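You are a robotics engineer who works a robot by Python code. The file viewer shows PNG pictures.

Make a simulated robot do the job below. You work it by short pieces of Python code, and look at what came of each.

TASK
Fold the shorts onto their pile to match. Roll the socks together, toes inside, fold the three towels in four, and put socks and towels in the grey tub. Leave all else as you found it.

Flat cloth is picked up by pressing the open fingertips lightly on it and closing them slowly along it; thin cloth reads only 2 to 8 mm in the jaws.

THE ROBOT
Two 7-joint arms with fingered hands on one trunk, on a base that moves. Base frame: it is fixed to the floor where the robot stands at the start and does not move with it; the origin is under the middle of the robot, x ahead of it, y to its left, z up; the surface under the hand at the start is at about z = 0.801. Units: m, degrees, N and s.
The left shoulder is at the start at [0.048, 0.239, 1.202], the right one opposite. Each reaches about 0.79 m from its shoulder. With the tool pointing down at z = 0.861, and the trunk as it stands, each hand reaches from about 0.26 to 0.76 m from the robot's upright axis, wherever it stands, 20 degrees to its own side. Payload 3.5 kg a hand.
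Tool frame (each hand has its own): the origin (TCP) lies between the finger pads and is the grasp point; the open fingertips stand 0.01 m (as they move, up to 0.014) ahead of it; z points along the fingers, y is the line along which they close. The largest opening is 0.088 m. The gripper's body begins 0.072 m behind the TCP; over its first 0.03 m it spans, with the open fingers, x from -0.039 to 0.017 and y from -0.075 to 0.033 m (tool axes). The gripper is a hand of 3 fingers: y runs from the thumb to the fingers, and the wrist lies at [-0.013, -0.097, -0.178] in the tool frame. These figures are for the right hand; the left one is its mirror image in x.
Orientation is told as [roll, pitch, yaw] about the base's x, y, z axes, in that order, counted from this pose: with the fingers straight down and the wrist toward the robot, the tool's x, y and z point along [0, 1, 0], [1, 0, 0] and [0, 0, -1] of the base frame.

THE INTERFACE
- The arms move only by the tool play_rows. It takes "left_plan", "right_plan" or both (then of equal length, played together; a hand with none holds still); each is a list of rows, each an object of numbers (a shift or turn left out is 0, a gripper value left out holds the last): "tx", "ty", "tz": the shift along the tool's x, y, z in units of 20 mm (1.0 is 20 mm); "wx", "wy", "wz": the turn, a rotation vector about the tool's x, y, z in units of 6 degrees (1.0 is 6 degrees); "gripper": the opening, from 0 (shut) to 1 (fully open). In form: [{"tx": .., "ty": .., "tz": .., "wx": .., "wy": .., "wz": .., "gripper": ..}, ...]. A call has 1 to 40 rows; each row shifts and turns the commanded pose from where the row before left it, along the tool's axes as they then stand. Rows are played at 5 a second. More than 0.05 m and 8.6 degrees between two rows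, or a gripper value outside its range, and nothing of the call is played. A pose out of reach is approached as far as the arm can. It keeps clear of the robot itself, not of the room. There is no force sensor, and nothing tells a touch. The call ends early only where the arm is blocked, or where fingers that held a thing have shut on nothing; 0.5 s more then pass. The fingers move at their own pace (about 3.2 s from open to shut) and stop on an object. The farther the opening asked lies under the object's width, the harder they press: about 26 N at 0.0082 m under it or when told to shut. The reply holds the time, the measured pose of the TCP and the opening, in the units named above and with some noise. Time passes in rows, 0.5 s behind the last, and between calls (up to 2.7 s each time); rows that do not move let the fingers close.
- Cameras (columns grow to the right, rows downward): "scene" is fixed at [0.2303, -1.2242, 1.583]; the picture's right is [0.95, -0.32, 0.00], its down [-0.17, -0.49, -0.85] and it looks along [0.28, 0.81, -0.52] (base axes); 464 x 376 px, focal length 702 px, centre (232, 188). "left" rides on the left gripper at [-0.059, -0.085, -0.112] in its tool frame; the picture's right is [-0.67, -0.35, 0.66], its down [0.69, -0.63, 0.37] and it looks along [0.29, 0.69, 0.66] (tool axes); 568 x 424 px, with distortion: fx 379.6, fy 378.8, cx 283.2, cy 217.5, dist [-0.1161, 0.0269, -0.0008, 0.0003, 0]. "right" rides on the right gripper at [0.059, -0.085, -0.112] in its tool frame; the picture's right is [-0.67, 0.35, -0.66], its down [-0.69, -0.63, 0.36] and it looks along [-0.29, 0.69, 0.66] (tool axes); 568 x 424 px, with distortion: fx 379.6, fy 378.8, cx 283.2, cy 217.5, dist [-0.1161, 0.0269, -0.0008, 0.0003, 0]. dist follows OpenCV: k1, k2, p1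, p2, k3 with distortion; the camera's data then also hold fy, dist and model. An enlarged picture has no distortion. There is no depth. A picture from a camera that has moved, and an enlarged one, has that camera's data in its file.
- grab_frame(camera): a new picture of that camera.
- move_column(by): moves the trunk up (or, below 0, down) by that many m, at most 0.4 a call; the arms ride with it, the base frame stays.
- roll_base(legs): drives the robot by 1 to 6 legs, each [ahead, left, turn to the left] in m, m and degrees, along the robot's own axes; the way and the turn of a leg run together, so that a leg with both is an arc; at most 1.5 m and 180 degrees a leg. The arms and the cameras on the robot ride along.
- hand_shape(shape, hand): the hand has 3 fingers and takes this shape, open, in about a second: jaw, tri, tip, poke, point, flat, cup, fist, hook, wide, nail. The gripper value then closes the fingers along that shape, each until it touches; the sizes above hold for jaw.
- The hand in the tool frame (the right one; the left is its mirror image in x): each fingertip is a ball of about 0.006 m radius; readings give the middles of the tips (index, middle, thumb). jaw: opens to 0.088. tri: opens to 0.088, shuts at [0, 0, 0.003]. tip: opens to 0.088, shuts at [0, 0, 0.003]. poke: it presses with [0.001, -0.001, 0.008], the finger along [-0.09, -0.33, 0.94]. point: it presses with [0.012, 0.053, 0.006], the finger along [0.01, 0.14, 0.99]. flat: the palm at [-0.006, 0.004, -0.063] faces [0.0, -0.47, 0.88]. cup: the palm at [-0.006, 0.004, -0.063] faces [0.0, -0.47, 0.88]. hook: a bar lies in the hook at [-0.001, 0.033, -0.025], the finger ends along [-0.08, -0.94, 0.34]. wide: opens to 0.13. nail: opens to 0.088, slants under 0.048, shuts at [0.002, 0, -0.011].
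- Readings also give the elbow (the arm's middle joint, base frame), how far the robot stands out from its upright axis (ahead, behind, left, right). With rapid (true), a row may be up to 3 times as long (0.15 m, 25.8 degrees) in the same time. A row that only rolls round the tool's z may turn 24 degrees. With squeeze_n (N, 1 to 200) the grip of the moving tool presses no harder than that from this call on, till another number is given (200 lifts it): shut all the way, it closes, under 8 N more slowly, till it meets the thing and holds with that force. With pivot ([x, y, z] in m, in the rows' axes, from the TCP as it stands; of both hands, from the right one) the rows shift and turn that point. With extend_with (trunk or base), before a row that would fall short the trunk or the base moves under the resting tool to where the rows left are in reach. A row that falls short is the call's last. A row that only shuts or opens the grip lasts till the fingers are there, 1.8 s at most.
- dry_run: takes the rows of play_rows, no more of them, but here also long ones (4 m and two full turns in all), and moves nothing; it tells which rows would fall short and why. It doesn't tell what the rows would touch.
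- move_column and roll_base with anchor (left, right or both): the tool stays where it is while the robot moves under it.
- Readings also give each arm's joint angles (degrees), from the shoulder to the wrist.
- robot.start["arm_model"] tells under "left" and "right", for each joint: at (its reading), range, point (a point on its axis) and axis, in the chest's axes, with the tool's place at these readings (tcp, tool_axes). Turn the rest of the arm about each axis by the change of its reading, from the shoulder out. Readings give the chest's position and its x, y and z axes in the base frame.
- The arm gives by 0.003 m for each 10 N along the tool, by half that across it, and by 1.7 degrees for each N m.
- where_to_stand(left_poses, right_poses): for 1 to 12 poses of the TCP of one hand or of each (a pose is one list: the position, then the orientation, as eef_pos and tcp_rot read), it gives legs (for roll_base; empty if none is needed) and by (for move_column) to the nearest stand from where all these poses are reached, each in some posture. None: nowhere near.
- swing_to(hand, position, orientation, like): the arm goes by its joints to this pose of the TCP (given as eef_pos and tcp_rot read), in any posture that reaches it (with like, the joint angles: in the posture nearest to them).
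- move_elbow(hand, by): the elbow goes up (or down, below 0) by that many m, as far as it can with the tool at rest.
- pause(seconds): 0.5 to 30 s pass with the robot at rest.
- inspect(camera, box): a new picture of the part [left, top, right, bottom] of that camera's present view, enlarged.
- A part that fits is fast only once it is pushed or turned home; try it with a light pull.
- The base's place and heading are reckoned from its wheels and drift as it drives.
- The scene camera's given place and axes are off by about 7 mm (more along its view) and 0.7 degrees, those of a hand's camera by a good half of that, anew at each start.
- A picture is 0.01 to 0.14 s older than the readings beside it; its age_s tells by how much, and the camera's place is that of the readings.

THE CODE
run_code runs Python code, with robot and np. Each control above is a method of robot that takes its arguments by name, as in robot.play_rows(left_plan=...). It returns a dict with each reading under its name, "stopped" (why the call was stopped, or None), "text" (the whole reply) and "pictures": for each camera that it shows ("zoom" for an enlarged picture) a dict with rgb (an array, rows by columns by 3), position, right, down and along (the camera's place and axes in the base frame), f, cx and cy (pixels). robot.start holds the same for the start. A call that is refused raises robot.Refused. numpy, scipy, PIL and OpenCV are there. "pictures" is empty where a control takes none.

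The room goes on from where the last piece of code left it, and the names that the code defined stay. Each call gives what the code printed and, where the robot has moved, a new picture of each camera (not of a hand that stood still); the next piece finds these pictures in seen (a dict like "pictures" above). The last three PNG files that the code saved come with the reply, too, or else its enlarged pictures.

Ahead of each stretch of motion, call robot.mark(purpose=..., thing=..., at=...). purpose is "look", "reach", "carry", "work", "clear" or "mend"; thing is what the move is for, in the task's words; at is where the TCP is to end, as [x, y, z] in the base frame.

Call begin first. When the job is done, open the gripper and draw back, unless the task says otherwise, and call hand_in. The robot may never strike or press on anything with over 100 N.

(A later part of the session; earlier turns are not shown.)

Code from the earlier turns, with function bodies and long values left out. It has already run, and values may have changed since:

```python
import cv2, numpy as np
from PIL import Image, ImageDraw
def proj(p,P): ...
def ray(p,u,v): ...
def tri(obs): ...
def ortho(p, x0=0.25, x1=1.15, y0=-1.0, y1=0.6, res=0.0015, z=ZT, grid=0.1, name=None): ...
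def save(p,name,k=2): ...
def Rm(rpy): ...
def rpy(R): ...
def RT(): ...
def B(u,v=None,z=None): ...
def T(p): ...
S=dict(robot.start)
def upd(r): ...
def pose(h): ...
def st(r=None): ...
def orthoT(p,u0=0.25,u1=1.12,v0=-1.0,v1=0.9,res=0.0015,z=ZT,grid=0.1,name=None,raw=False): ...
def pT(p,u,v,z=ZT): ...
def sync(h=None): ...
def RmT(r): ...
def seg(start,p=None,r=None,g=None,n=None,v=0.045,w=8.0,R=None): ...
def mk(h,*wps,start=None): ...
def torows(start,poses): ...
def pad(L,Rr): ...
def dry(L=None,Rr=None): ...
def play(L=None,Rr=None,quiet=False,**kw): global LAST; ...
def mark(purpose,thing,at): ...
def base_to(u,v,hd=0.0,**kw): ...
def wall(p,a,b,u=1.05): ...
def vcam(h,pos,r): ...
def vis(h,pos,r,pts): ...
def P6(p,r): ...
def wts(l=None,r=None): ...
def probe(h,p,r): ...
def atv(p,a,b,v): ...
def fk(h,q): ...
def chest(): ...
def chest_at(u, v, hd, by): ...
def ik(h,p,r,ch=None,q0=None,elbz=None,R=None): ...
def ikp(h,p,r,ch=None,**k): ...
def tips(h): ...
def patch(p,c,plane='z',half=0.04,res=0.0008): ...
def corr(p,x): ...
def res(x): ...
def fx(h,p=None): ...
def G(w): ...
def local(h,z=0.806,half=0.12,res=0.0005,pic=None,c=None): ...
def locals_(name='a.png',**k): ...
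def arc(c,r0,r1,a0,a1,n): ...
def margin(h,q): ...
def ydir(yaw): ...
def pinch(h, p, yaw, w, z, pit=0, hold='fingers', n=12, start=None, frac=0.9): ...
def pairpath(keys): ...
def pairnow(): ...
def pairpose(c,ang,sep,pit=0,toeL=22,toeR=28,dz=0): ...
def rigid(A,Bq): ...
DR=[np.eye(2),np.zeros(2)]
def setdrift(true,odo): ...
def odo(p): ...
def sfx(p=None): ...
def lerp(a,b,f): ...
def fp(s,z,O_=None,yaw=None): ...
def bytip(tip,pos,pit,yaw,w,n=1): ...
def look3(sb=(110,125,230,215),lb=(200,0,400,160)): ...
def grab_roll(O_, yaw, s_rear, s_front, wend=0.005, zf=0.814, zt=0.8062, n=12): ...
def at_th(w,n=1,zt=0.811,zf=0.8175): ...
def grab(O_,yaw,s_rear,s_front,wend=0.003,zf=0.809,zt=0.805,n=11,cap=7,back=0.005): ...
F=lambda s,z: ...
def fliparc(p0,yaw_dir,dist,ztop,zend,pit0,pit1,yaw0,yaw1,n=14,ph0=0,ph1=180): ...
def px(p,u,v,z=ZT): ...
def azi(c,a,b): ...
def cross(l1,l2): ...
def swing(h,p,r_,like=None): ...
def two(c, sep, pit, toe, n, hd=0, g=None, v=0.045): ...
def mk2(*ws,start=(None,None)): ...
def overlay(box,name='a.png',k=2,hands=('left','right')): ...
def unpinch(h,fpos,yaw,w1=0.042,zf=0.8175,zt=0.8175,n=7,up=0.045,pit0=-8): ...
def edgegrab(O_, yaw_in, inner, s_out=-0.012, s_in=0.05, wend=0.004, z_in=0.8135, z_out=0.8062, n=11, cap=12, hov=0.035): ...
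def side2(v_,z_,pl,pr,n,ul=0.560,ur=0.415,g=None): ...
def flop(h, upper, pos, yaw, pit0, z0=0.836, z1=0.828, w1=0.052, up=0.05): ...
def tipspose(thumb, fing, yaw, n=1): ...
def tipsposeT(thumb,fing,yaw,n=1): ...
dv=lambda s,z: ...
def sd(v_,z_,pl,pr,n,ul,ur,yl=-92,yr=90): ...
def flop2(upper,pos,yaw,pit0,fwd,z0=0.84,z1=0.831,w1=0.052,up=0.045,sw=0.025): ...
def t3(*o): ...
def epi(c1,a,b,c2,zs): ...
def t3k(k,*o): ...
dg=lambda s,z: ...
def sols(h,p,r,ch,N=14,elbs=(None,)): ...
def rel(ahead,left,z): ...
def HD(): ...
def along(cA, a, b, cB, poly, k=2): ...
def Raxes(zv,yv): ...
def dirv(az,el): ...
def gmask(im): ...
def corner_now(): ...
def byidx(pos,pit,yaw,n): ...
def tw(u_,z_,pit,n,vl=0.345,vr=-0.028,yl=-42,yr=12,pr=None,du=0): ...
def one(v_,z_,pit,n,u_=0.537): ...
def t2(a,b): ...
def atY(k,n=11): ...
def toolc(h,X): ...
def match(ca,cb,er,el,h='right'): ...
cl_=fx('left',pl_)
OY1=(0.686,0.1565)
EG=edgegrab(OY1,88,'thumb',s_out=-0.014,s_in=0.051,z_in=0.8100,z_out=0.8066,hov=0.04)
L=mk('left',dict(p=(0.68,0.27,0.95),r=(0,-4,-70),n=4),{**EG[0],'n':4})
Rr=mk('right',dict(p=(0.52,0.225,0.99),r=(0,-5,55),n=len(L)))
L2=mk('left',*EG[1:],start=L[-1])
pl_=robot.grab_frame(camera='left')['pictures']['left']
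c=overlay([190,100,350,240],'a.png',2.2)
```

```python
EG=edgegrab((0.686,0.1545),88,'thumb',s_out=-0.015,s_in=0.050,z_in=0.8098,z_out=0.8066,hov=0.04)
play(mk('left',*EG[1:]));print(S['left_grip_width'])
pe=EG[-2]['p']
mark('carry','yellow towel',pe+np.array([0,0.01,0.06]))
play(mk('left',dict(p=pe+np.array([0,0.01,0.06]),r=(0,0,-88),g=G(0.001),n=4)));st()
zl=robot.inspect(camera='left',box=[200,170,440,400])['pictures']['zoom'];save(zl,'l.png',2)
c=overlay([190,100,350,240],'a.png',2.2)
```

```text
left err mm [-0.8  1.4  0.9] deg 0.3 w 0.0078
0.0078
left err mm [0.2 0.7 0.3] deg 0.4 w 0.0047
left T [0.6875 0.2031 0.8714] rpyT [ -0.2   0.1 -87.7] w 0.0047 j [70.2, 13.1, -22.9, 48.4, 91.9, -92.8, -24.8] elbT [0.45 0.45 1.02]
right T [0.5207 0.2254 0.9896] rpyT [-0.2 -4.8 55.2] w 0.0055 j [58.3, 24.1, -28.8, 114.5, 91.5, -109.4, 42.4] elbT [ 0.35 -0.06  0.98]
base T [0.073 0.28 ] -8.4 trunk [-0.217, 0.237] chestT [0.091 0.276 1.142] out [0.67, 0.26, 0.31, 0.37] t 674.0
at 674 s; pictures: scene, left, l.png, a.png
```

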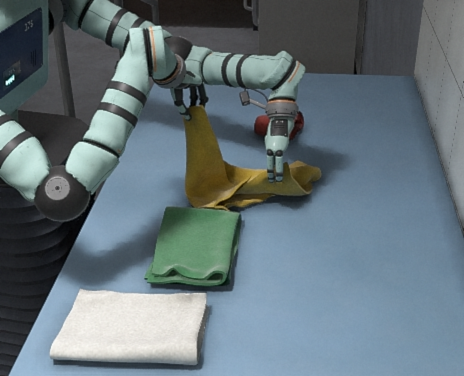

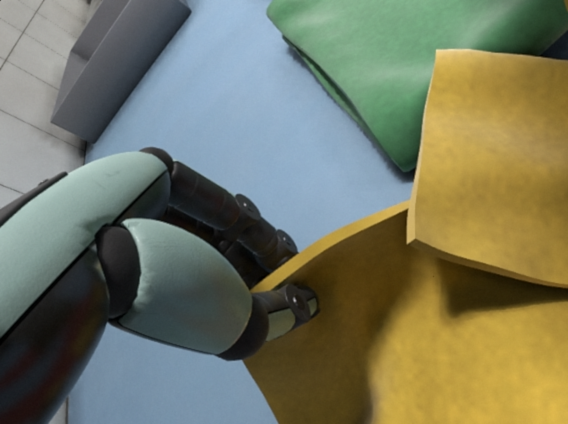

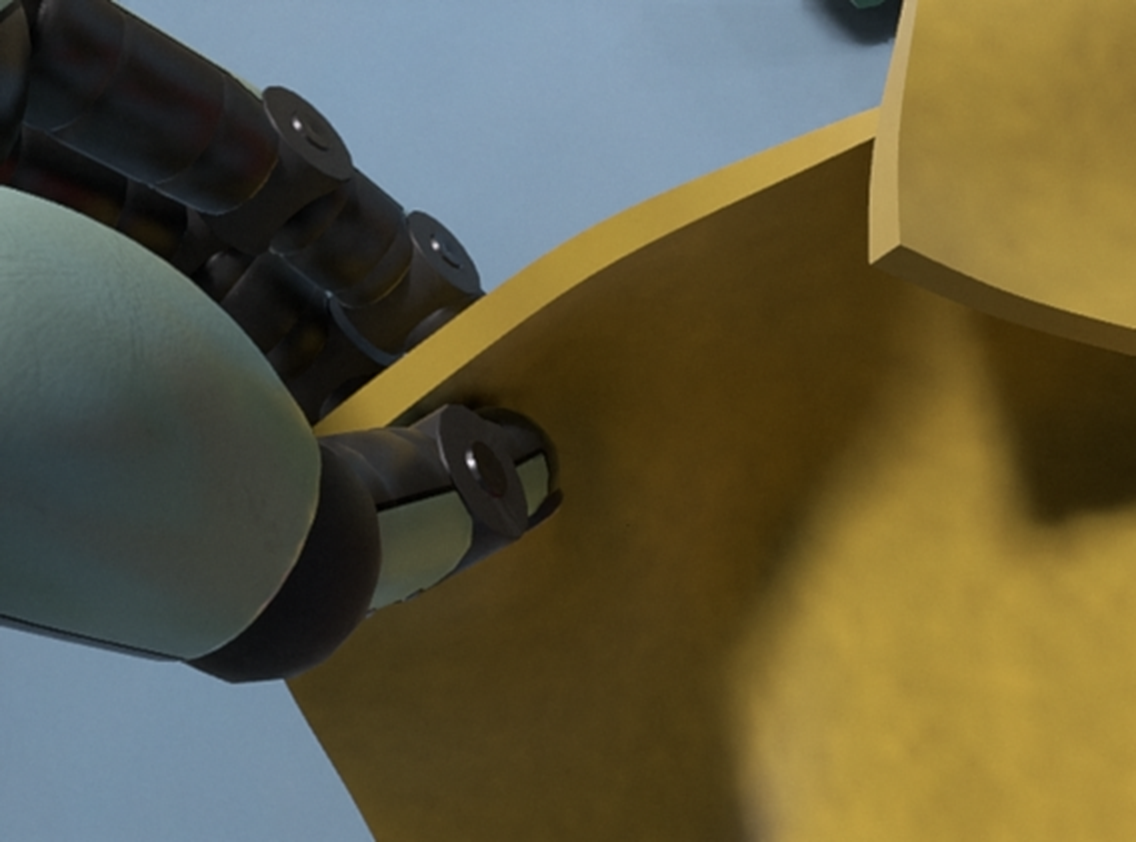

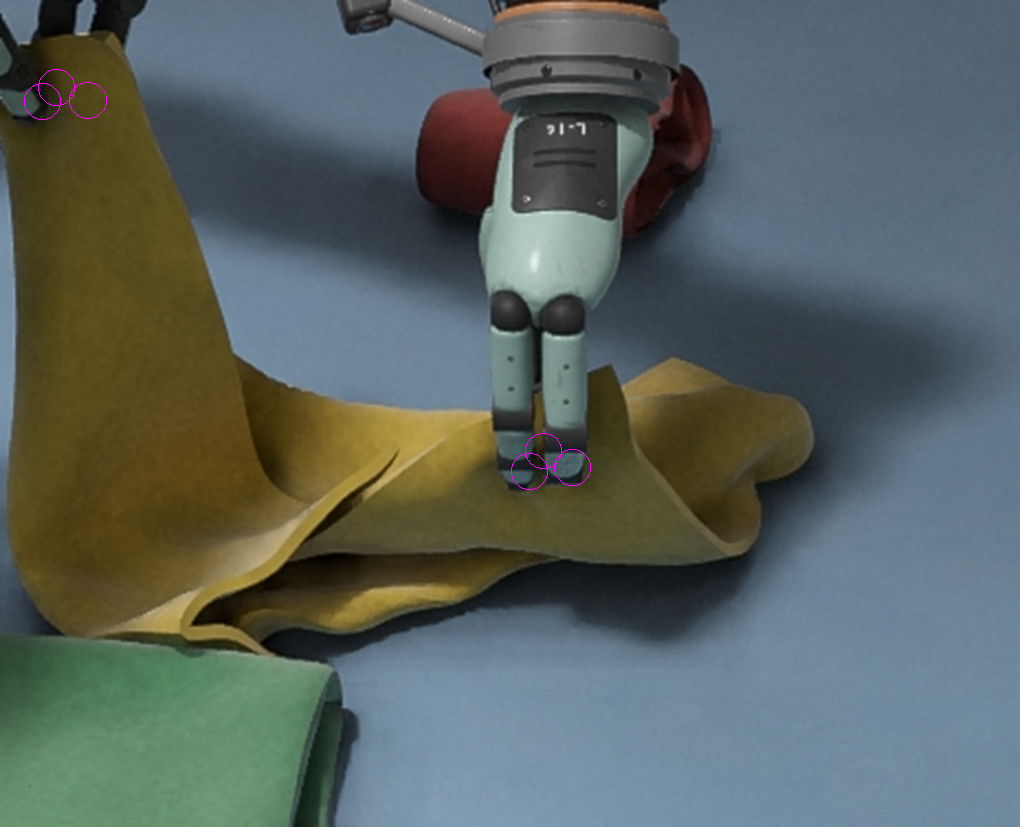

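```python
L,Rr=mk2((dict(p=(0.68,0.30,1.00),r=(0,-8,-70),n=5),dict(p=(0.53,0.20,1.09),r=(0,-10,48),n=5)),
         (dict(p=(0.62,0.41,1.13),r=(0,-15,-45),n=5),dict(p=(0.53,0.15,1.16),r=(0,-15,35),n=5)),
         (dict(p=(0.55,0.47,1.17),r=(0,-18,-25),n=5),dict(p=(0.53,0.11,1.17),r=(0,-18,18),n=5)))
d=dry(L,Rr)
if 'every row' in d['text']:
    mark('work','yellow towel',(0.54,0.29,1.17));play(L,Rr);st()
    c=overlay([130,0,330,220],'a.png',2.2)
```

```text
DRY every row is in reach
left fingertips at the last pose, as now bent (base frame): [[0.7, 0.178, 1.169], [0.71, 0.189, 1.17], [0.696, 0.19, 1.167]]
right fingertips at the last pose, as now bent (base frame): [[0.534, -0.124, 1.169], [0.532, -0.139, 1.169], [0.522, -0.127, 1.167]]
left err mm [-0.6  0.9  0.5] deg 0.1 w 0.0046
right err mm [-0.1  0.2 -0.4] deg 0.3 w 0.0051
left T [0.5494 0.4709 1.1705] rpyT [  0.1 -18.1 -25. ] w 0.0046 j [49.6, 77.1, 5.6, 130.9, 109.8, -105.1, 72.7] elbT [0.35 0.75 1.13]
right T [0.5299 0.1102 1.1696] rpyT [ -0.2 -17.8  18.2] w 0.0051 j [76.1, 49.8, -20.6, 125.2, 100.7, -119.2, 85.8] elbT [ 0.35 -0.16  1.12]
base T [0.073 0.28 ] -8.4 trunk [-0.217, 0.237] chestT [0.09  0.277 1.143] out [0.51, 0.26, 0.59, 0.47] t 678.4
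at 679 s; pictures: scene, right, left, a.png
```

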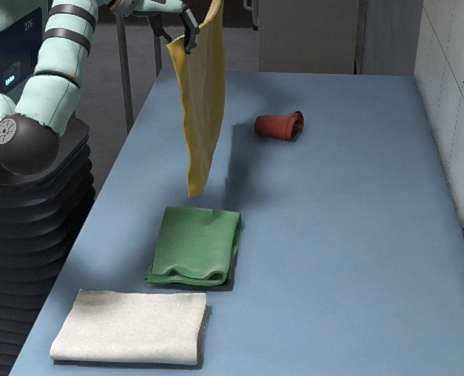

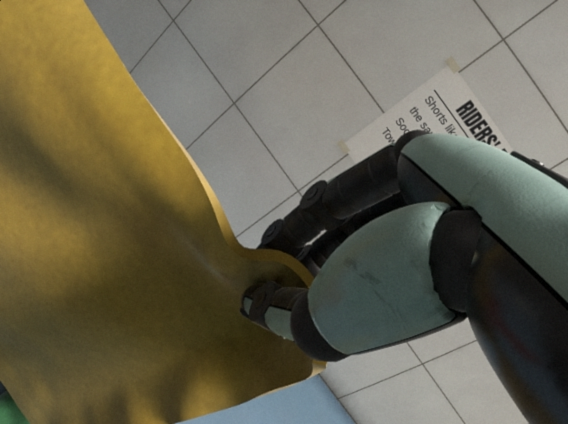

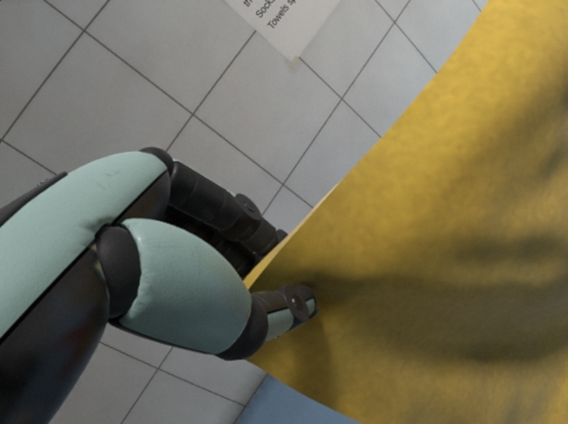

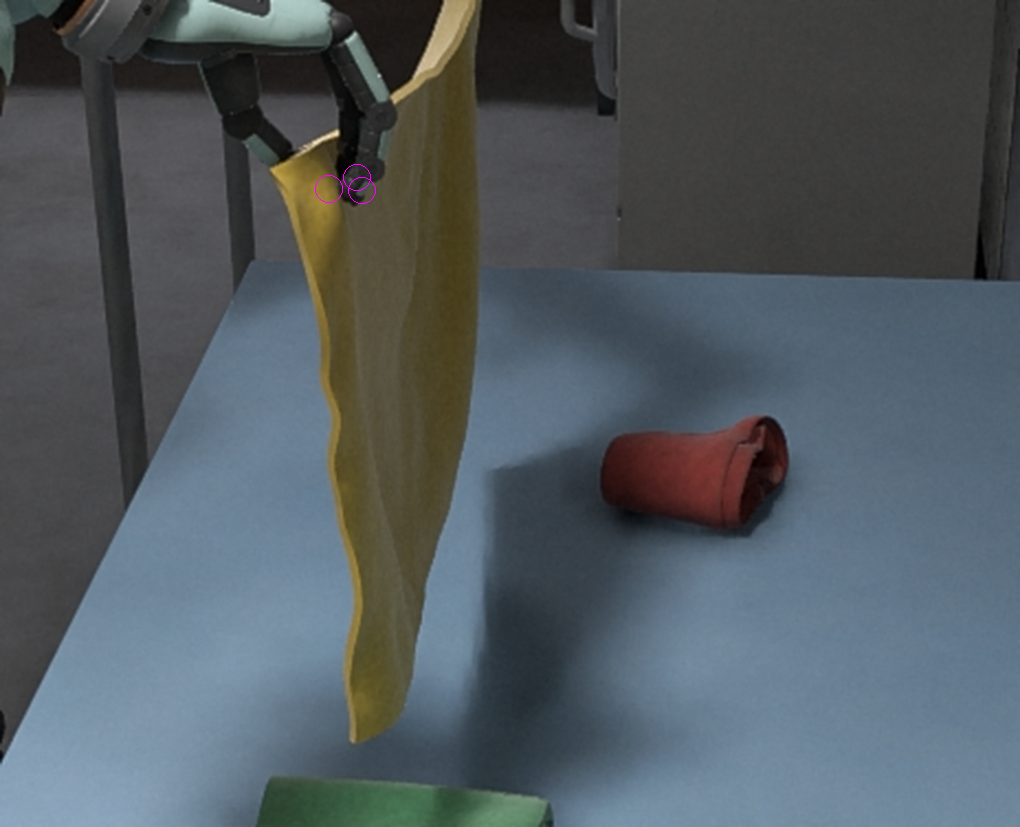

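```python
ch=chest_at(-0.06,0.44,0,-0.06)
ql=np.array([49.6, 77.1, 5.6, 130.9, 109.8, -105.1, 72.7]);qr=np.array([76.1, 49.8, -20.6, 125.2, 100.7, -119.2, 85.8])
for u_,z_,pit in[(0.34,1.09,-5),(0.46,0.97,0),(0.585,0.855,5),(0.47,0.92,-20),(0.385,0.835,-30)]:
    ql=ikp('left',(u_,0.705,z_),(0,pit,-18),ch,q0=ql);qr=ikp('right',(u_,0.328,z_),(0,pit,18),ch,q0=qr)
for p,r in[((0.41,0.32,0.812),(0,3,-90)),((0.41,0.50,0.99),(0,-15,-90)),((0.41,0.69,0.84),(0,-37,-90))]:
    ql=ikp('left',p,r,ch,q0=ql)
```

```text
left (0.34, 0.705, 1.09) (0, -5, -18) err 0.0 0.0 q [  37.   80.   10.  138.  117. -107.   75.] elbow [0.114 0.964 1.11 ]
right (0.34, 0.328, 1.09) (0, -5, 18) err 0.0 0.0 q [  83.   61.  -36.  140.  114. -123.  114.] elbow [0.259 0.014 1.155]
left (0.46, 0.705, 0.97) (0, 0, -18) err 0.0 0.0 q [  42.   58.  -11.  116.   91. -104.   56.] elbow [0.175 0.907 1.012]
right (0.46, 0.328, 0.97) (0, 0, 18) err 0.0 0.0 q [  66.   50.  -42.  116.   84. -105.   83.] elbow [0.261 0.038 1.055]
left (0.585, 0.705, 0.855) (0, 5, -18) err 0.0 0.0 q [ 54.  40. -22.  73.  73. -86.  28.] elbow [0.241 0.823 0.989]
right (0.585, 0.328, 0.855) (0, 5, 18) err 0.0 0.0 q [ 68.  34. -47.  73.  71. -80.  50.] elbow [0.287 0.113 1.023]
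left (0.47, 0.705, 0.92) (0, -20, -18) err 0.0 0.0 q [ 22.  43.  -0. 121.  62. -78.  34.] elbow [0.102 0.875 0.917]
right (0.47, 0.328, 0.92) (0, -20, 18) err 0.0 0.0 q [ 44.  44. -35. 123.  45. -86.  71.] elbow [0.197 0.033 0.957]
left (0.385, 0.705, 0.835) (0, -30, -18) err 0.0 0.0 q [ -6.  33.   1. 129.  45. -46.  13.] elbow [-0.046  0.845  0.88 ]
right (0.385, 0.328, 0.835) (0, -30, 18) err 0.0 0.0 q [ 21.  44. -45. 132.   4. -68.  77.] elbow [0.088 0.012 0.906]
left (0.41, 0.32, 0.812) (0, 3, -90) err 0.0 0.0 q [ 55.  -3. -30.  73.  76. -99.  -9.] elbow [0.229 0.608 0.927]
left (0.41, 0.5, 0.99) (0, -15, -90) err 0.0 0.0 q [  53.   31.  -14.  104.  120. -108.    2.] elbow [0.245 0.784 0.963]
left (0.41, 0.69, 0.84) (0, -37, -90) err 0.0 0.0 q [  29.   31.   11.   76.  145. -125.  -38.] elbow [0.141 0.823 0.897]
at 679 s; pictures: none, as the robot has not moved
```

```python
mark('carry','yellow towel',(0.40,0.53,1.17))
r=base_to(-0.06,0.455,0);st()
VL,VR=0.714,0.336
def ty(u_,z_,pit,n,du=0): return tw(u_,z_,pit,n,vl=VL,vr=VR,yl=-15,yr=18,du=du)
L,Rr=mk2(ty(0.345,1.105,-8,10))
d=dry(L,Rr)
if 'every row' in d['text']:
    mark('work','yellow towel',(0.345,0.525,1.105));play(L,Rr);st()
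    c=overlay([80,0,260,170],'a.png',2.2)
```

```text
left T [0.3896 0.7114 1.1699] rpyT [  0.1 -18.1 -16.9] w 0.0046 j [49.5, 77.0, 5.6, 130.9, 109.7, -105.0, 72.6] elbT [0.15 0.96 1.13]
right T [0.4208 0.3515 1.1693] rpyT [ -0.2 -17.8  26.3] w 0.0053 j [76.1, 49.8, -20.7, 125.1, 100.7, -119.2, 85.8] elbT [0.28 0.06 1.12]
base T [-0.055  0.455] -0.5 trunk [-0.218, 0.237] chestT [-0.038  0.455  1.143] out [0.51, 0.26, 0.59, 0.47] t 682.3
DRY every row is in reach
left fingertips at the last pose, as now bent (base frame): [[0.622, 0.487, 1.103], [0.63, 0.499, 1.104], [0.616, 0.499, 1.103]]
right fingertips at the last pose, as now bent (base frame): [[0.466, 0.16, 1.103], [0.464, 0.144, 1.103], [0.452, 0.156, 1.103]]
left err mm [-0.7 -0.3  0. ] deg 0.3 w 0.0044
right err mm [-0.6  0.3 -0.4] deg 0.3 w 0.0051
left T [0.3443 0.7137 1.105 ] rpyT [  0.   -7.8 -15.2] w 0.0044 j [38.0, 81.4, 8.4, 138.9, 114.1, -105.6, 78.7] elbT [0.11 0.98 1.12]
right T [0.3444 0.3363 1.1046] rpyT [ 0.2 -8.2 17.9] w 0.0051 j [78.8, 61.0, -32.2, 140.9, 111.6, -123.0, 112.3] elbT [0.25 0.02 1.15]
base T [-0.055  0.455] -0.5 trunk [-0.218, 0.237] chestT [-0.038  0.455  1.142] out [0.44, 0.26, 0.6, 0.5] t 685.4
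at 686 s; pictures: scene, right, left, a.png
```

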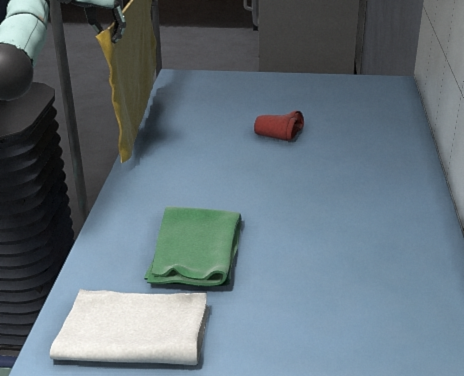

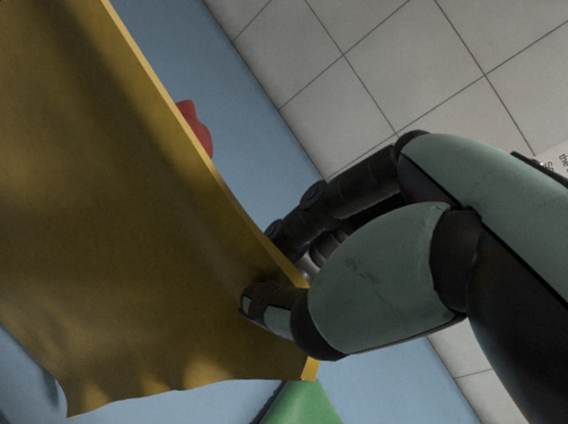

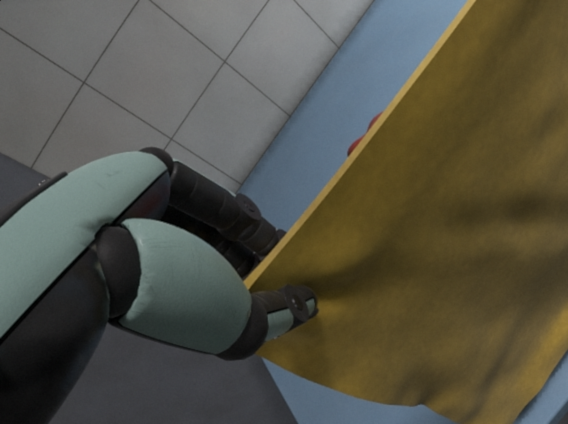

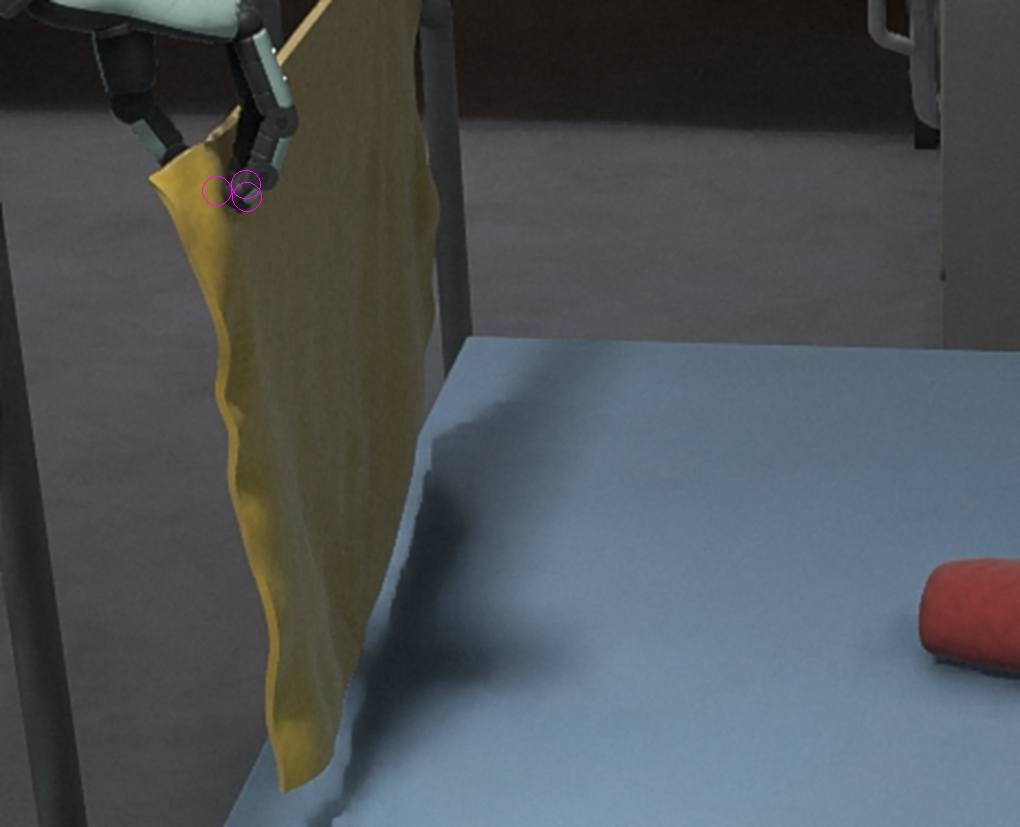

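```python
ims=[]
for i in range(4):
    z=robot.inspect(camera='scene',box=[100,90,180,175])['pictures']['zoom'];ims.append(z['rgb'][:,100:350])
Image.fromarray(np.hstack(ims)).save('a.png')
pr_=robot.grab_frame(camera='right')['pictures']['right'];save(pr_,'r.png',2)
zs=sfx(z);c=overlay([100,90,180,175],'b.png',2)
```

```text
at 688 s; pictures: a.png, r.png, b.png
```

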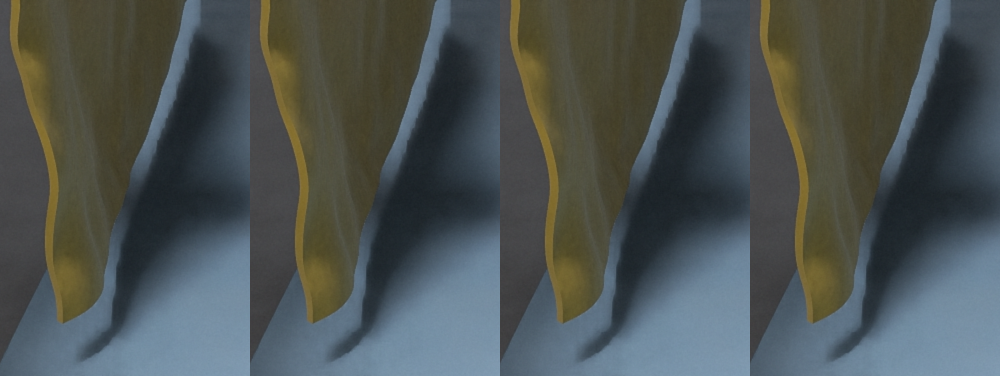

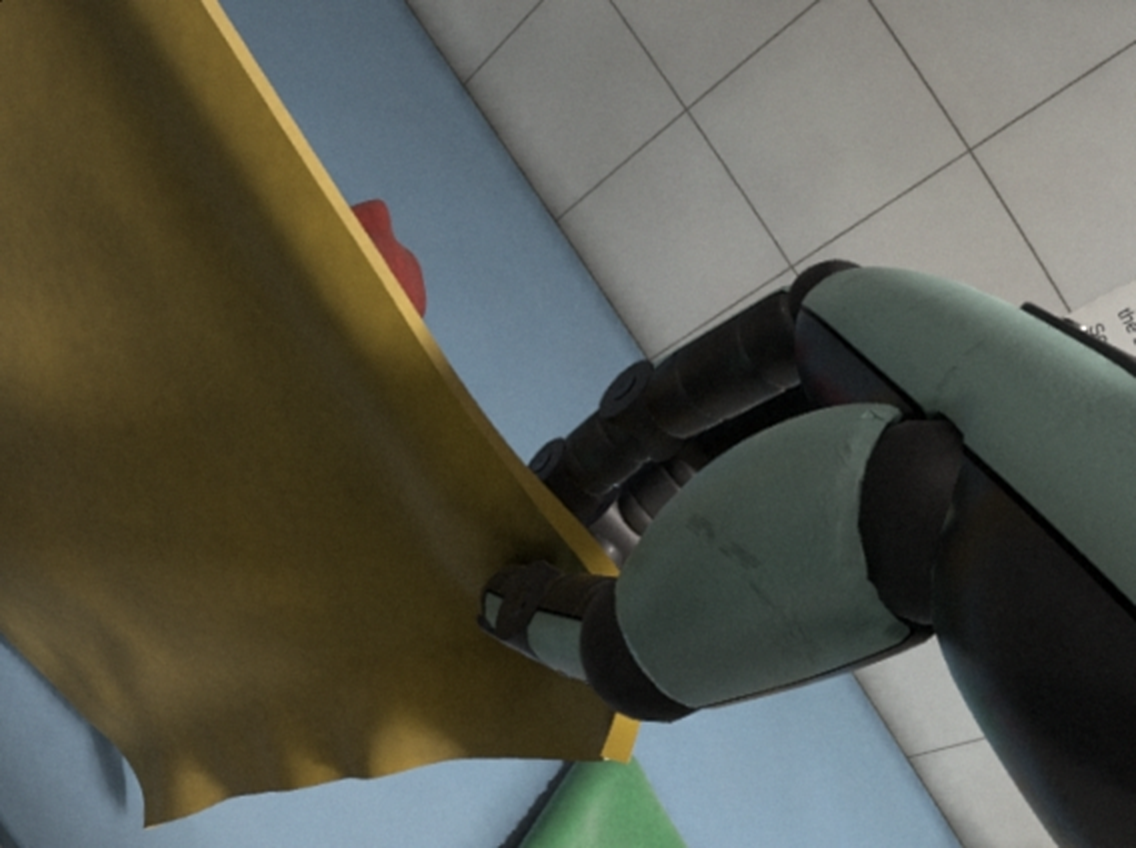

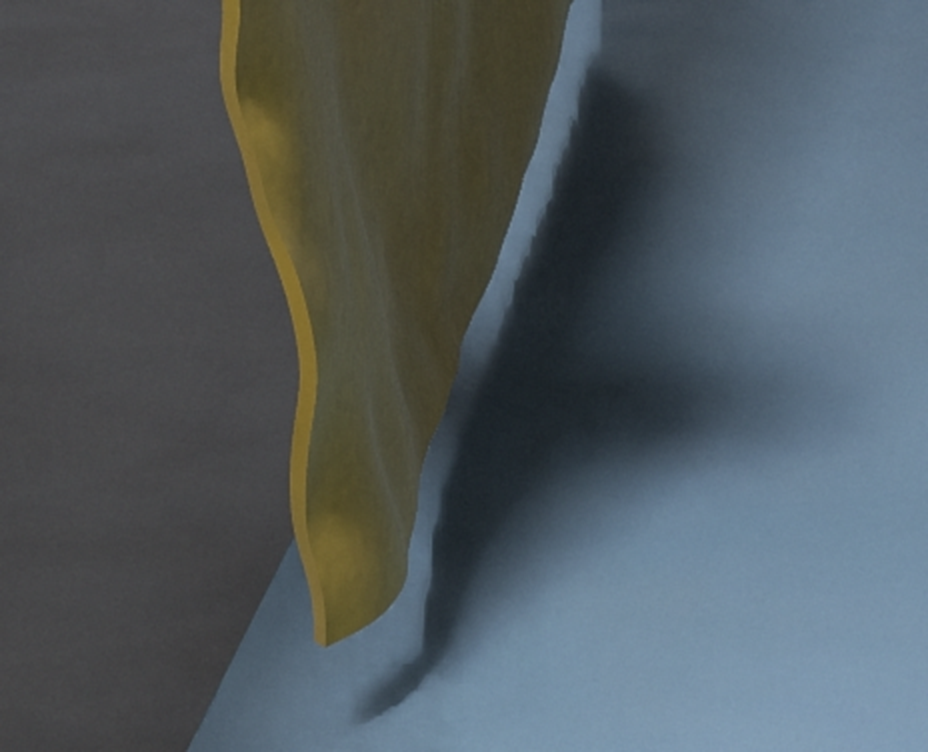

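```python
cr_=fx('right',pr_)
t3k(2,(cr_,146,827),(c,322,646))
t3k(2,(cr_,615,760),(sfx(robot.inspect(camera='scene',box=[80,0,260,170])['pictures']['zoom']),150/1.1,180/1.1))
L,Rr=mk2(ty(0.35,1.078,-5,4),ty(0.385,1.052,-2,3),ty(0.48,0.96,2,6),ty(0.585,0.858,5,7))
d=dry(L,Rr)
```

```text
[0.3496 0.31   0.8285] [[0.1, -0.2], [-0.2, -0.0]]
[0.3206 0.3071 1.1168] [[-0.6, 1.3], [0.5, -0.4]]
DRY every row is in reach
left fingertips at the last pose, as now bent (base frame): [[0.838, 0.384, 0.855], [0.846, 0.396, 0.856], [0.833, 0.395, 0.858]]
right fingertips at the last pose, as now bent (base frame): [[0.681, 0.057, 0.855], [0.679, 0.042, 0.855], [0.669, 0.052, 0.858]]
at 688 s; pictures: scene, 828_zoom.png
```

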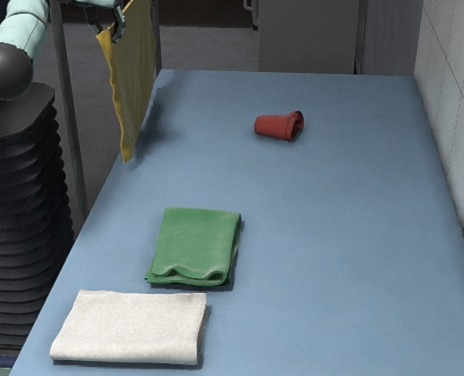

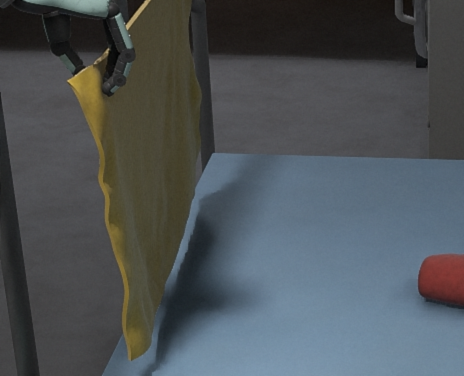

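```python
L,Rr=mk2(ty(0.347,1.080,-6,4),ty(0.375,1.058,-3,3),ty(0.475,0.965,2,6),ty(0.58,0.866,5,7))
mark('work','yellow towel',(0.58,0.525,0.866));play(L,Rr);st()
c=overlay([100,50,300,210],'a.png',2.2)
Image.fromarray(orthoT(c,0.28,0.78,0.2,0.85,res=0.0007,z=0.806,grid=0.05)).save('b.png')
```

```text
left err mm [-0.4 -1.1  0.7] deg 0.2 w 0.0044
right err mm [-0.2  0.8  0.3] deg 0.2 w 0.0051
left T [0.5796 0.7129 0.8667] rpyT [ -0.2   5.1 -15.1] w 0.0044 j [52.2, 40.3, -22.4, 76.8, 72.2, -87.8, 34.6] elbT [0.24 0.84 0.99]
right T [0.5798 0.3368 0.8663] rpyT [ 0.2  5.1 18. ] w 0.0051 j [61.8, 29.1, -35.6, 74.5, 66.7, -87.6, 47.6] elbT [0.27 0.14 1.  ]
base T [-0.055  0.455] -0.5 trunk [-0.218, 0.237] chestT [-0.037  0.455  1.142] out [0.68, 0.26, 0.46, 0.39] t 692.6
at 693 s; pictures: scene, right, left, a.png, b.png
```

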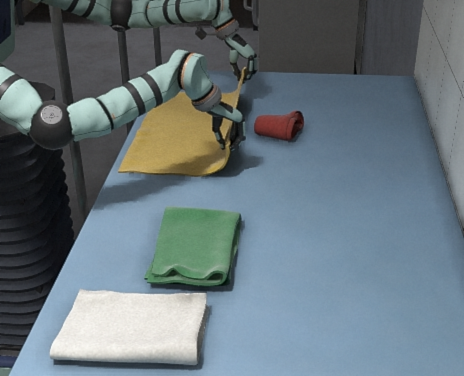

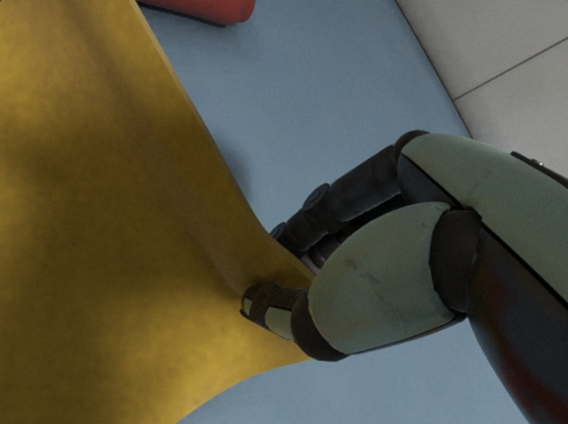

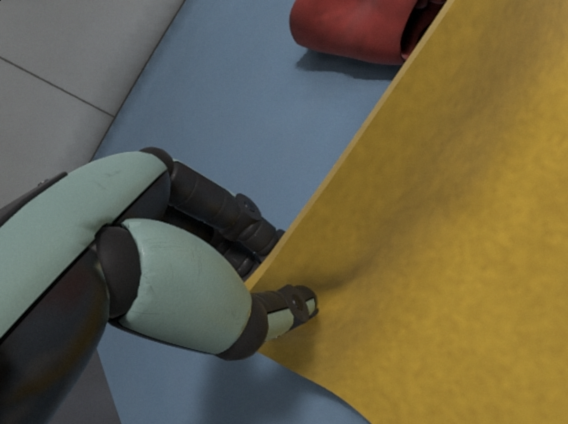

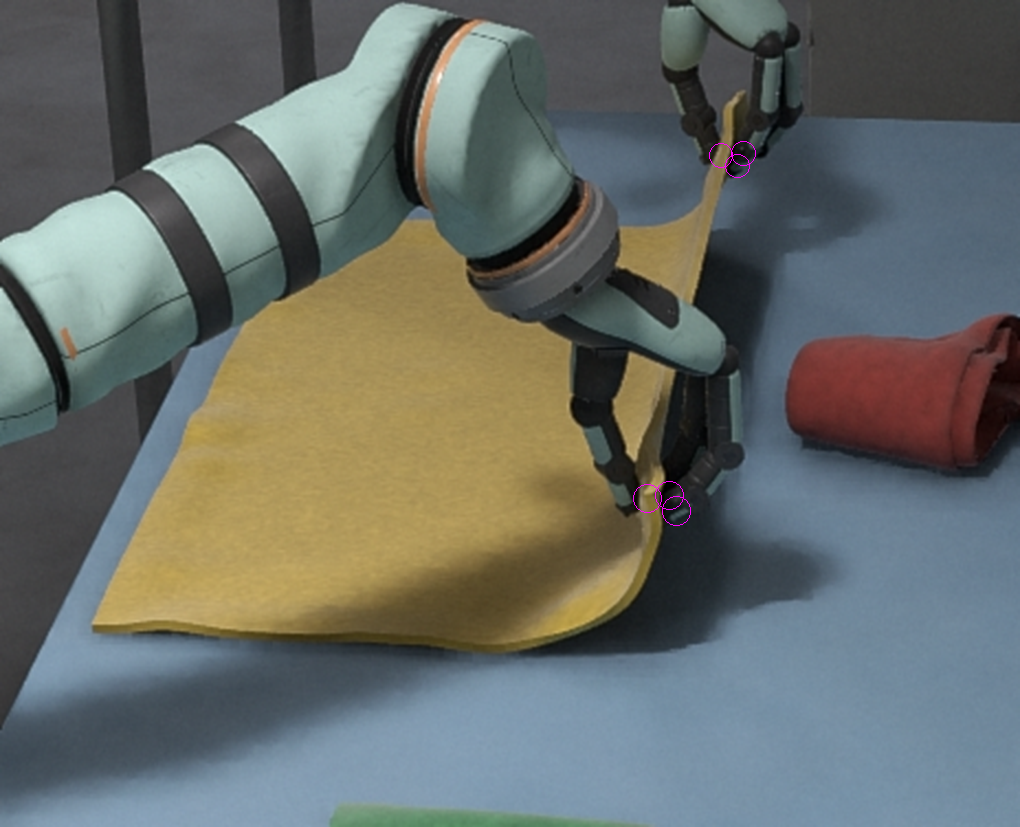

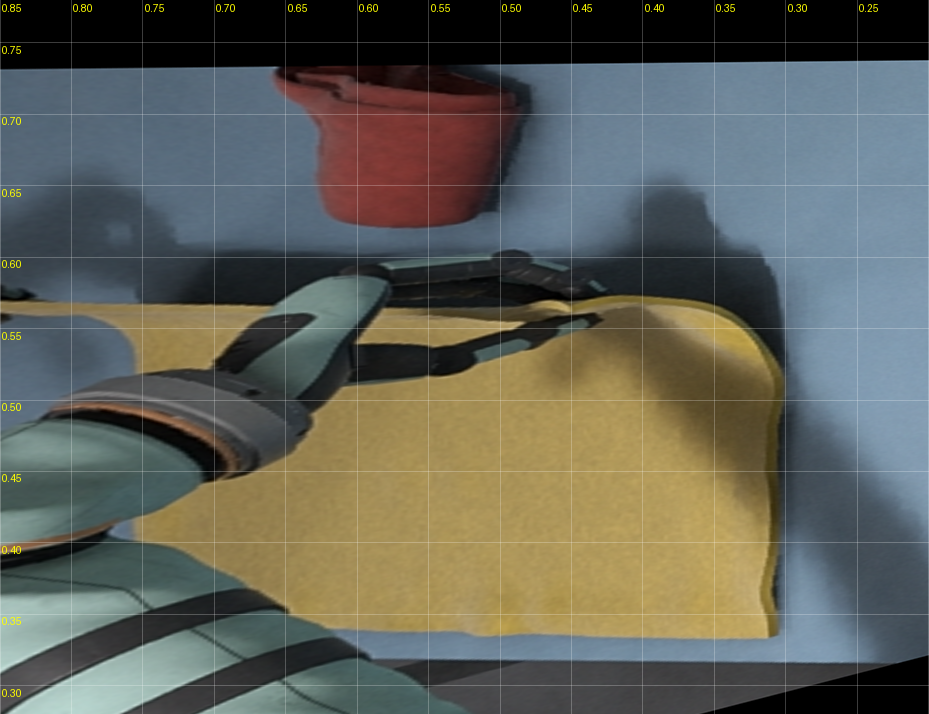

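```python
VL,VR=0.717,0.341
L,Rr=mk2(ty(0.54,0.905,-3,3),ty(0.475,0.918,-12,4),ty(0.42,0.885,-22,4),ty(0.385,0.845,-30,4))
d=dry(L,Rr)
if 'every row' in d['text']:
    mark('work','yellow towel',(0.385,0.53,0.845));play(L,Rr);st()
    c=overlay([95,60,255,200],'a.png',2.2)
    Image.fromarray(np.hstack([local('left',z=0.806,half=0.1),local('right',z=0.806,half=0.1)])).save('c.png')
    pl_=robot.grab_frame(camera='left')['pictures']['left'];pr_=robot.grab_frame(camera='right')['pictures']['right']
    Image.fromarray(np.hstack([local('left',z=0.806,half=0.1,pic=pl_),local('right',z=0.806,half=0.1,pic=pr_)])).resize((1400,700)).save('c.png')
    Image.fromarray(orthoT(c,0.28,0.68,0.25,0.85,res=0.0006,z=0.806,grid=0.05)).save('b.png')
```

```text
DRY every row is in reach
left fingertips at the last pose, as now bent (base frame): [[0.66, 0.472, 0.846], [0.667, 0.484, 0.846], [0.655, 0.483, 0.842]]
right fingertips at the last pose, as now bent (base frame): [[0.503, 0.145, 0.846], [0.502, 0.132, 0.846], [0.492, 0.141, 0.841]]
left err mm [-0.2 -0.3  0.8] deg 0.2 w 0.0044
right err mm [-0.1 -0.3  0. ] deg 0.2 w 0.0032
left T [0.3848 0.7167 0.8458] rpyT [  0.2 -29.9 -15. ] w 0.0044 j [-6.8, 39.1, -4.7, 130.3, 32.3, -45.4, 29.7] elbT [-0.04  0.88  0.9 ]
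right T [0.3849 0.3407 0.845 ] rpyT [ -0.1 -30.1  18.2] w 0.0032 j [16.1, 40.3, -40.3, 131.5, 5.6, -65.7, 69.2] elbT [0.07 0.04 0.9 ]
base T [-0.055  0.455] -0.5 trunk [-0.218, 0.237] chestT [-0.039  0.455  1.142] out [0.47, 0.26, 0.5, 0.49] t 696.1
at 696 s; pictures: scene, right, left, a.png, c.png, b.png
```

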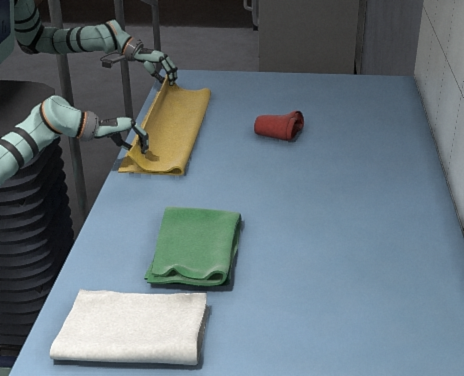

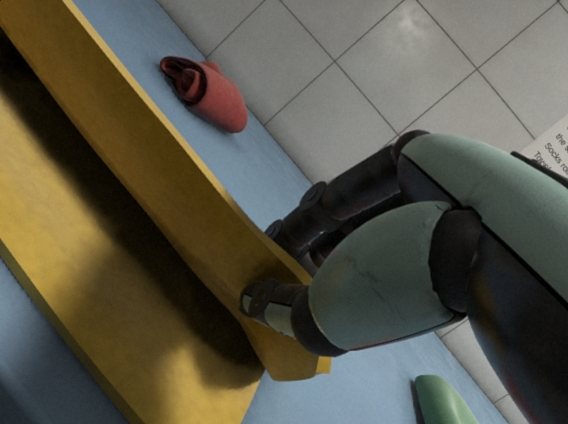

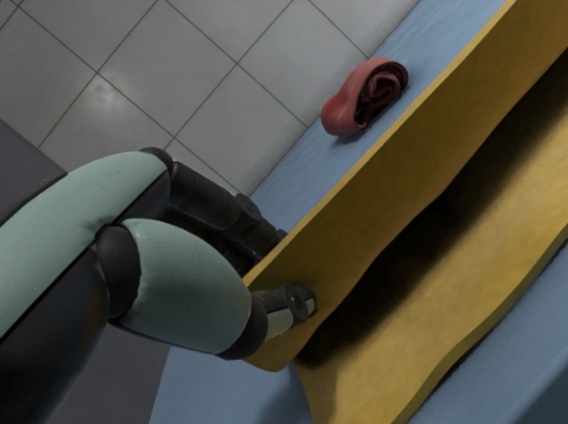

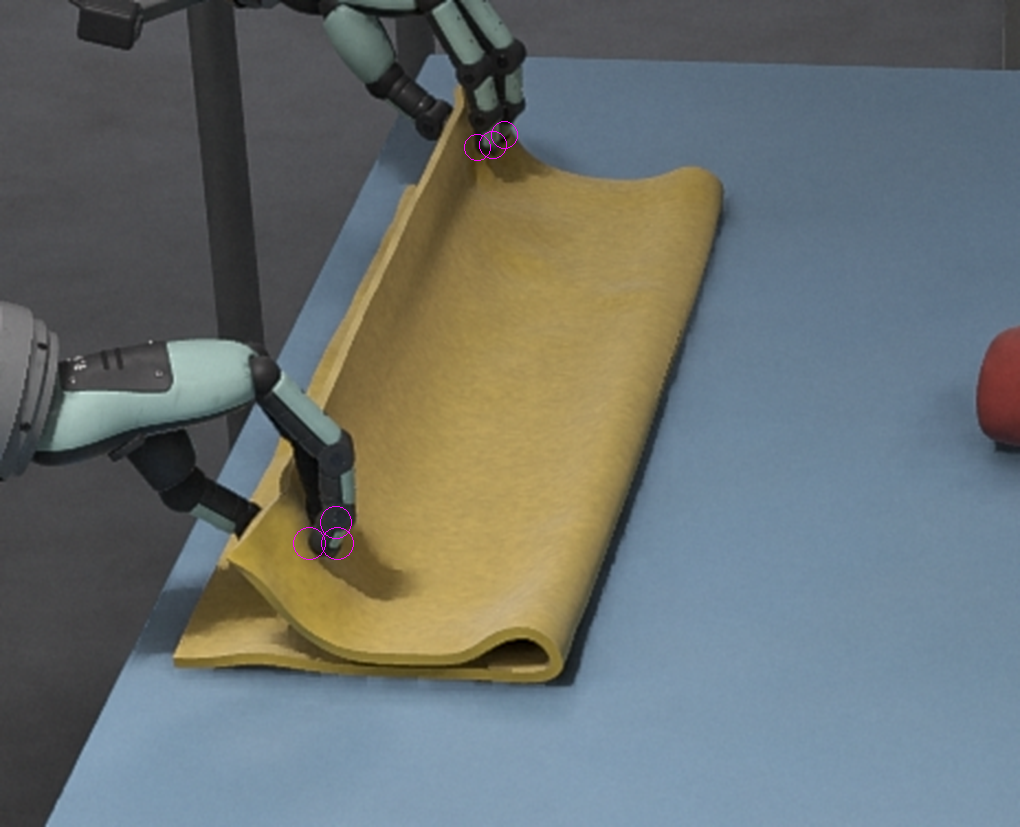

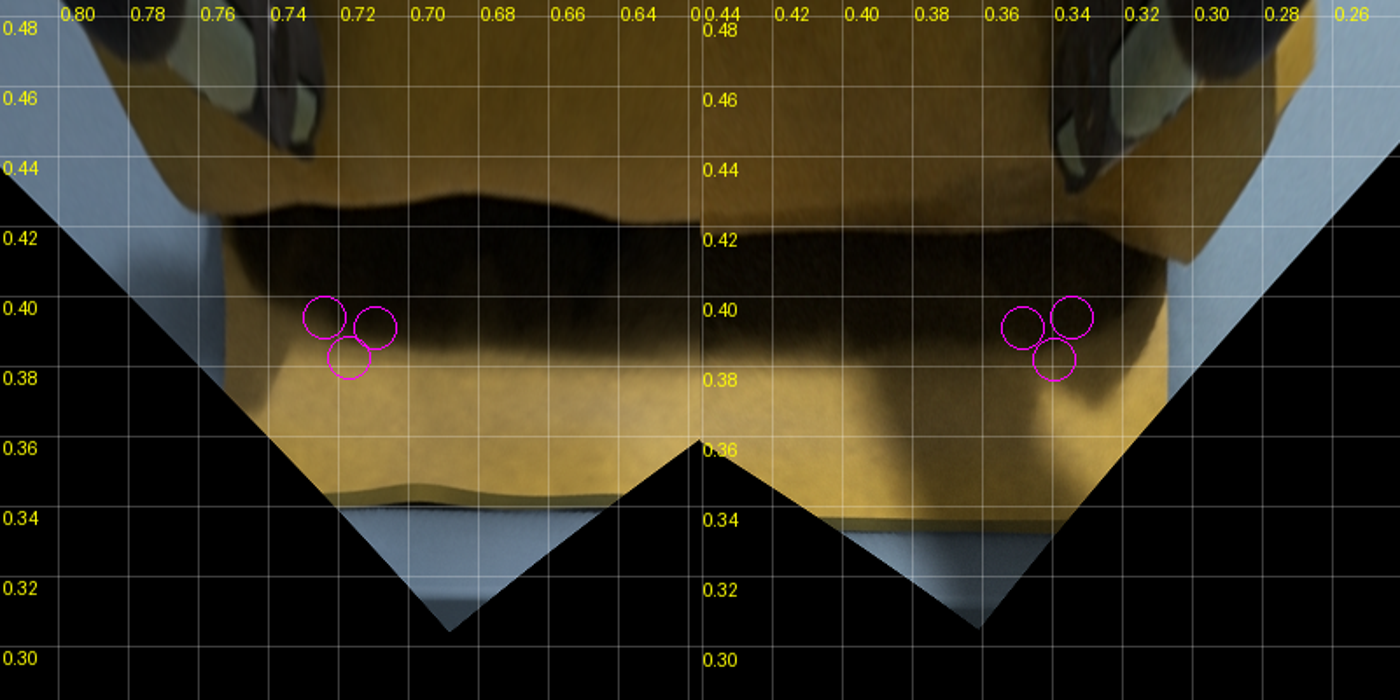

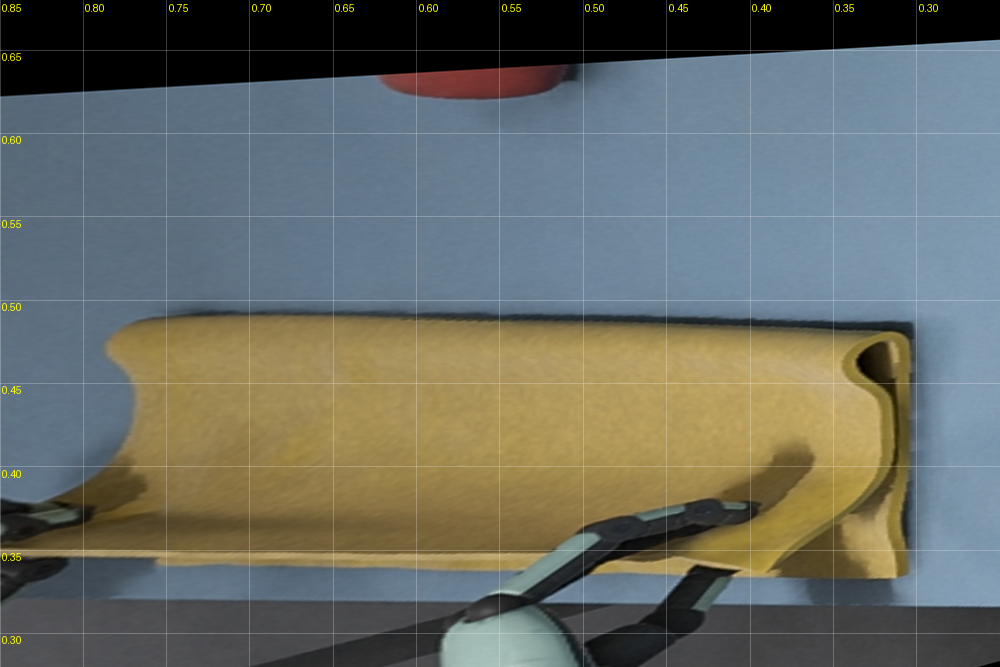

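```python
FL=flop2('fingers',(0.393,0.716),-15,-30,180,z0=0.83,z1=0.822)
FR=flop2('fingers',(0.386,0.342),18,-30,180,z0=0.83,z1=0.822)
L,Rr=mk2(*zip(FL,FR))
d=dry(L,Rr)
if 'every row' in d['text']:
    mark('clear','yellow towel',(FL[-1]['p']+FR[-1]['p'])/2);play(L,Rr);st()
    c=overlay([95,60,255,200],'a.png',2.2)
    Image.fromarray(orthoT(c,0.28,0.68,0.25,0.85,res=0.0006,z=0.81,grid=0.05)).save('b.png')
```

```text
DRY every row is in reach
left fingertips at the last pose, as now bent (base frame): [[0.619, 0.499, 0.867], [0.627, 0.511, 0.867], [0.614, 0.511, 0.869]]
right fingertips at the last pose, as now bent (base frame): [[0.451, 0.162, 0.867], [0.448, 0.147, 0.867], [0.438, 0.157, 0.869]]
left err mm [0.7 0.2 0.1] deg 0.2 w 0.0502
right err mm [ 1.2 -0.1 -0.4] deg 0.3 w 0.0503
left T [0.3378 0.7245 0.8701] rpyT [  0.1  -0.1 -15.2] w 0.0502 j [7.4, 56.1, -5.8, 137.5, 69.8, -92.6, 57.2] elbT [0.04 0.94 0.96]
right T [0.3318 0.332  0.8696] rpyT [-0.2 -0.2 18.1] w 0.0503 j [28.6, 36.5, -33.3, 138.7, 62.5, -119.0, 82.2] elbT [0.13 0.06 0.91]
base T [-0.055  0.455] -0.5 trunk [-0.218, 0.237] chestT [-0.039  0.455  1.143] out [0.45, 0.26, 0.56, 0.47] t 700.3
at 700 s; pictures: scene, right, left, a.png, b.png
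```

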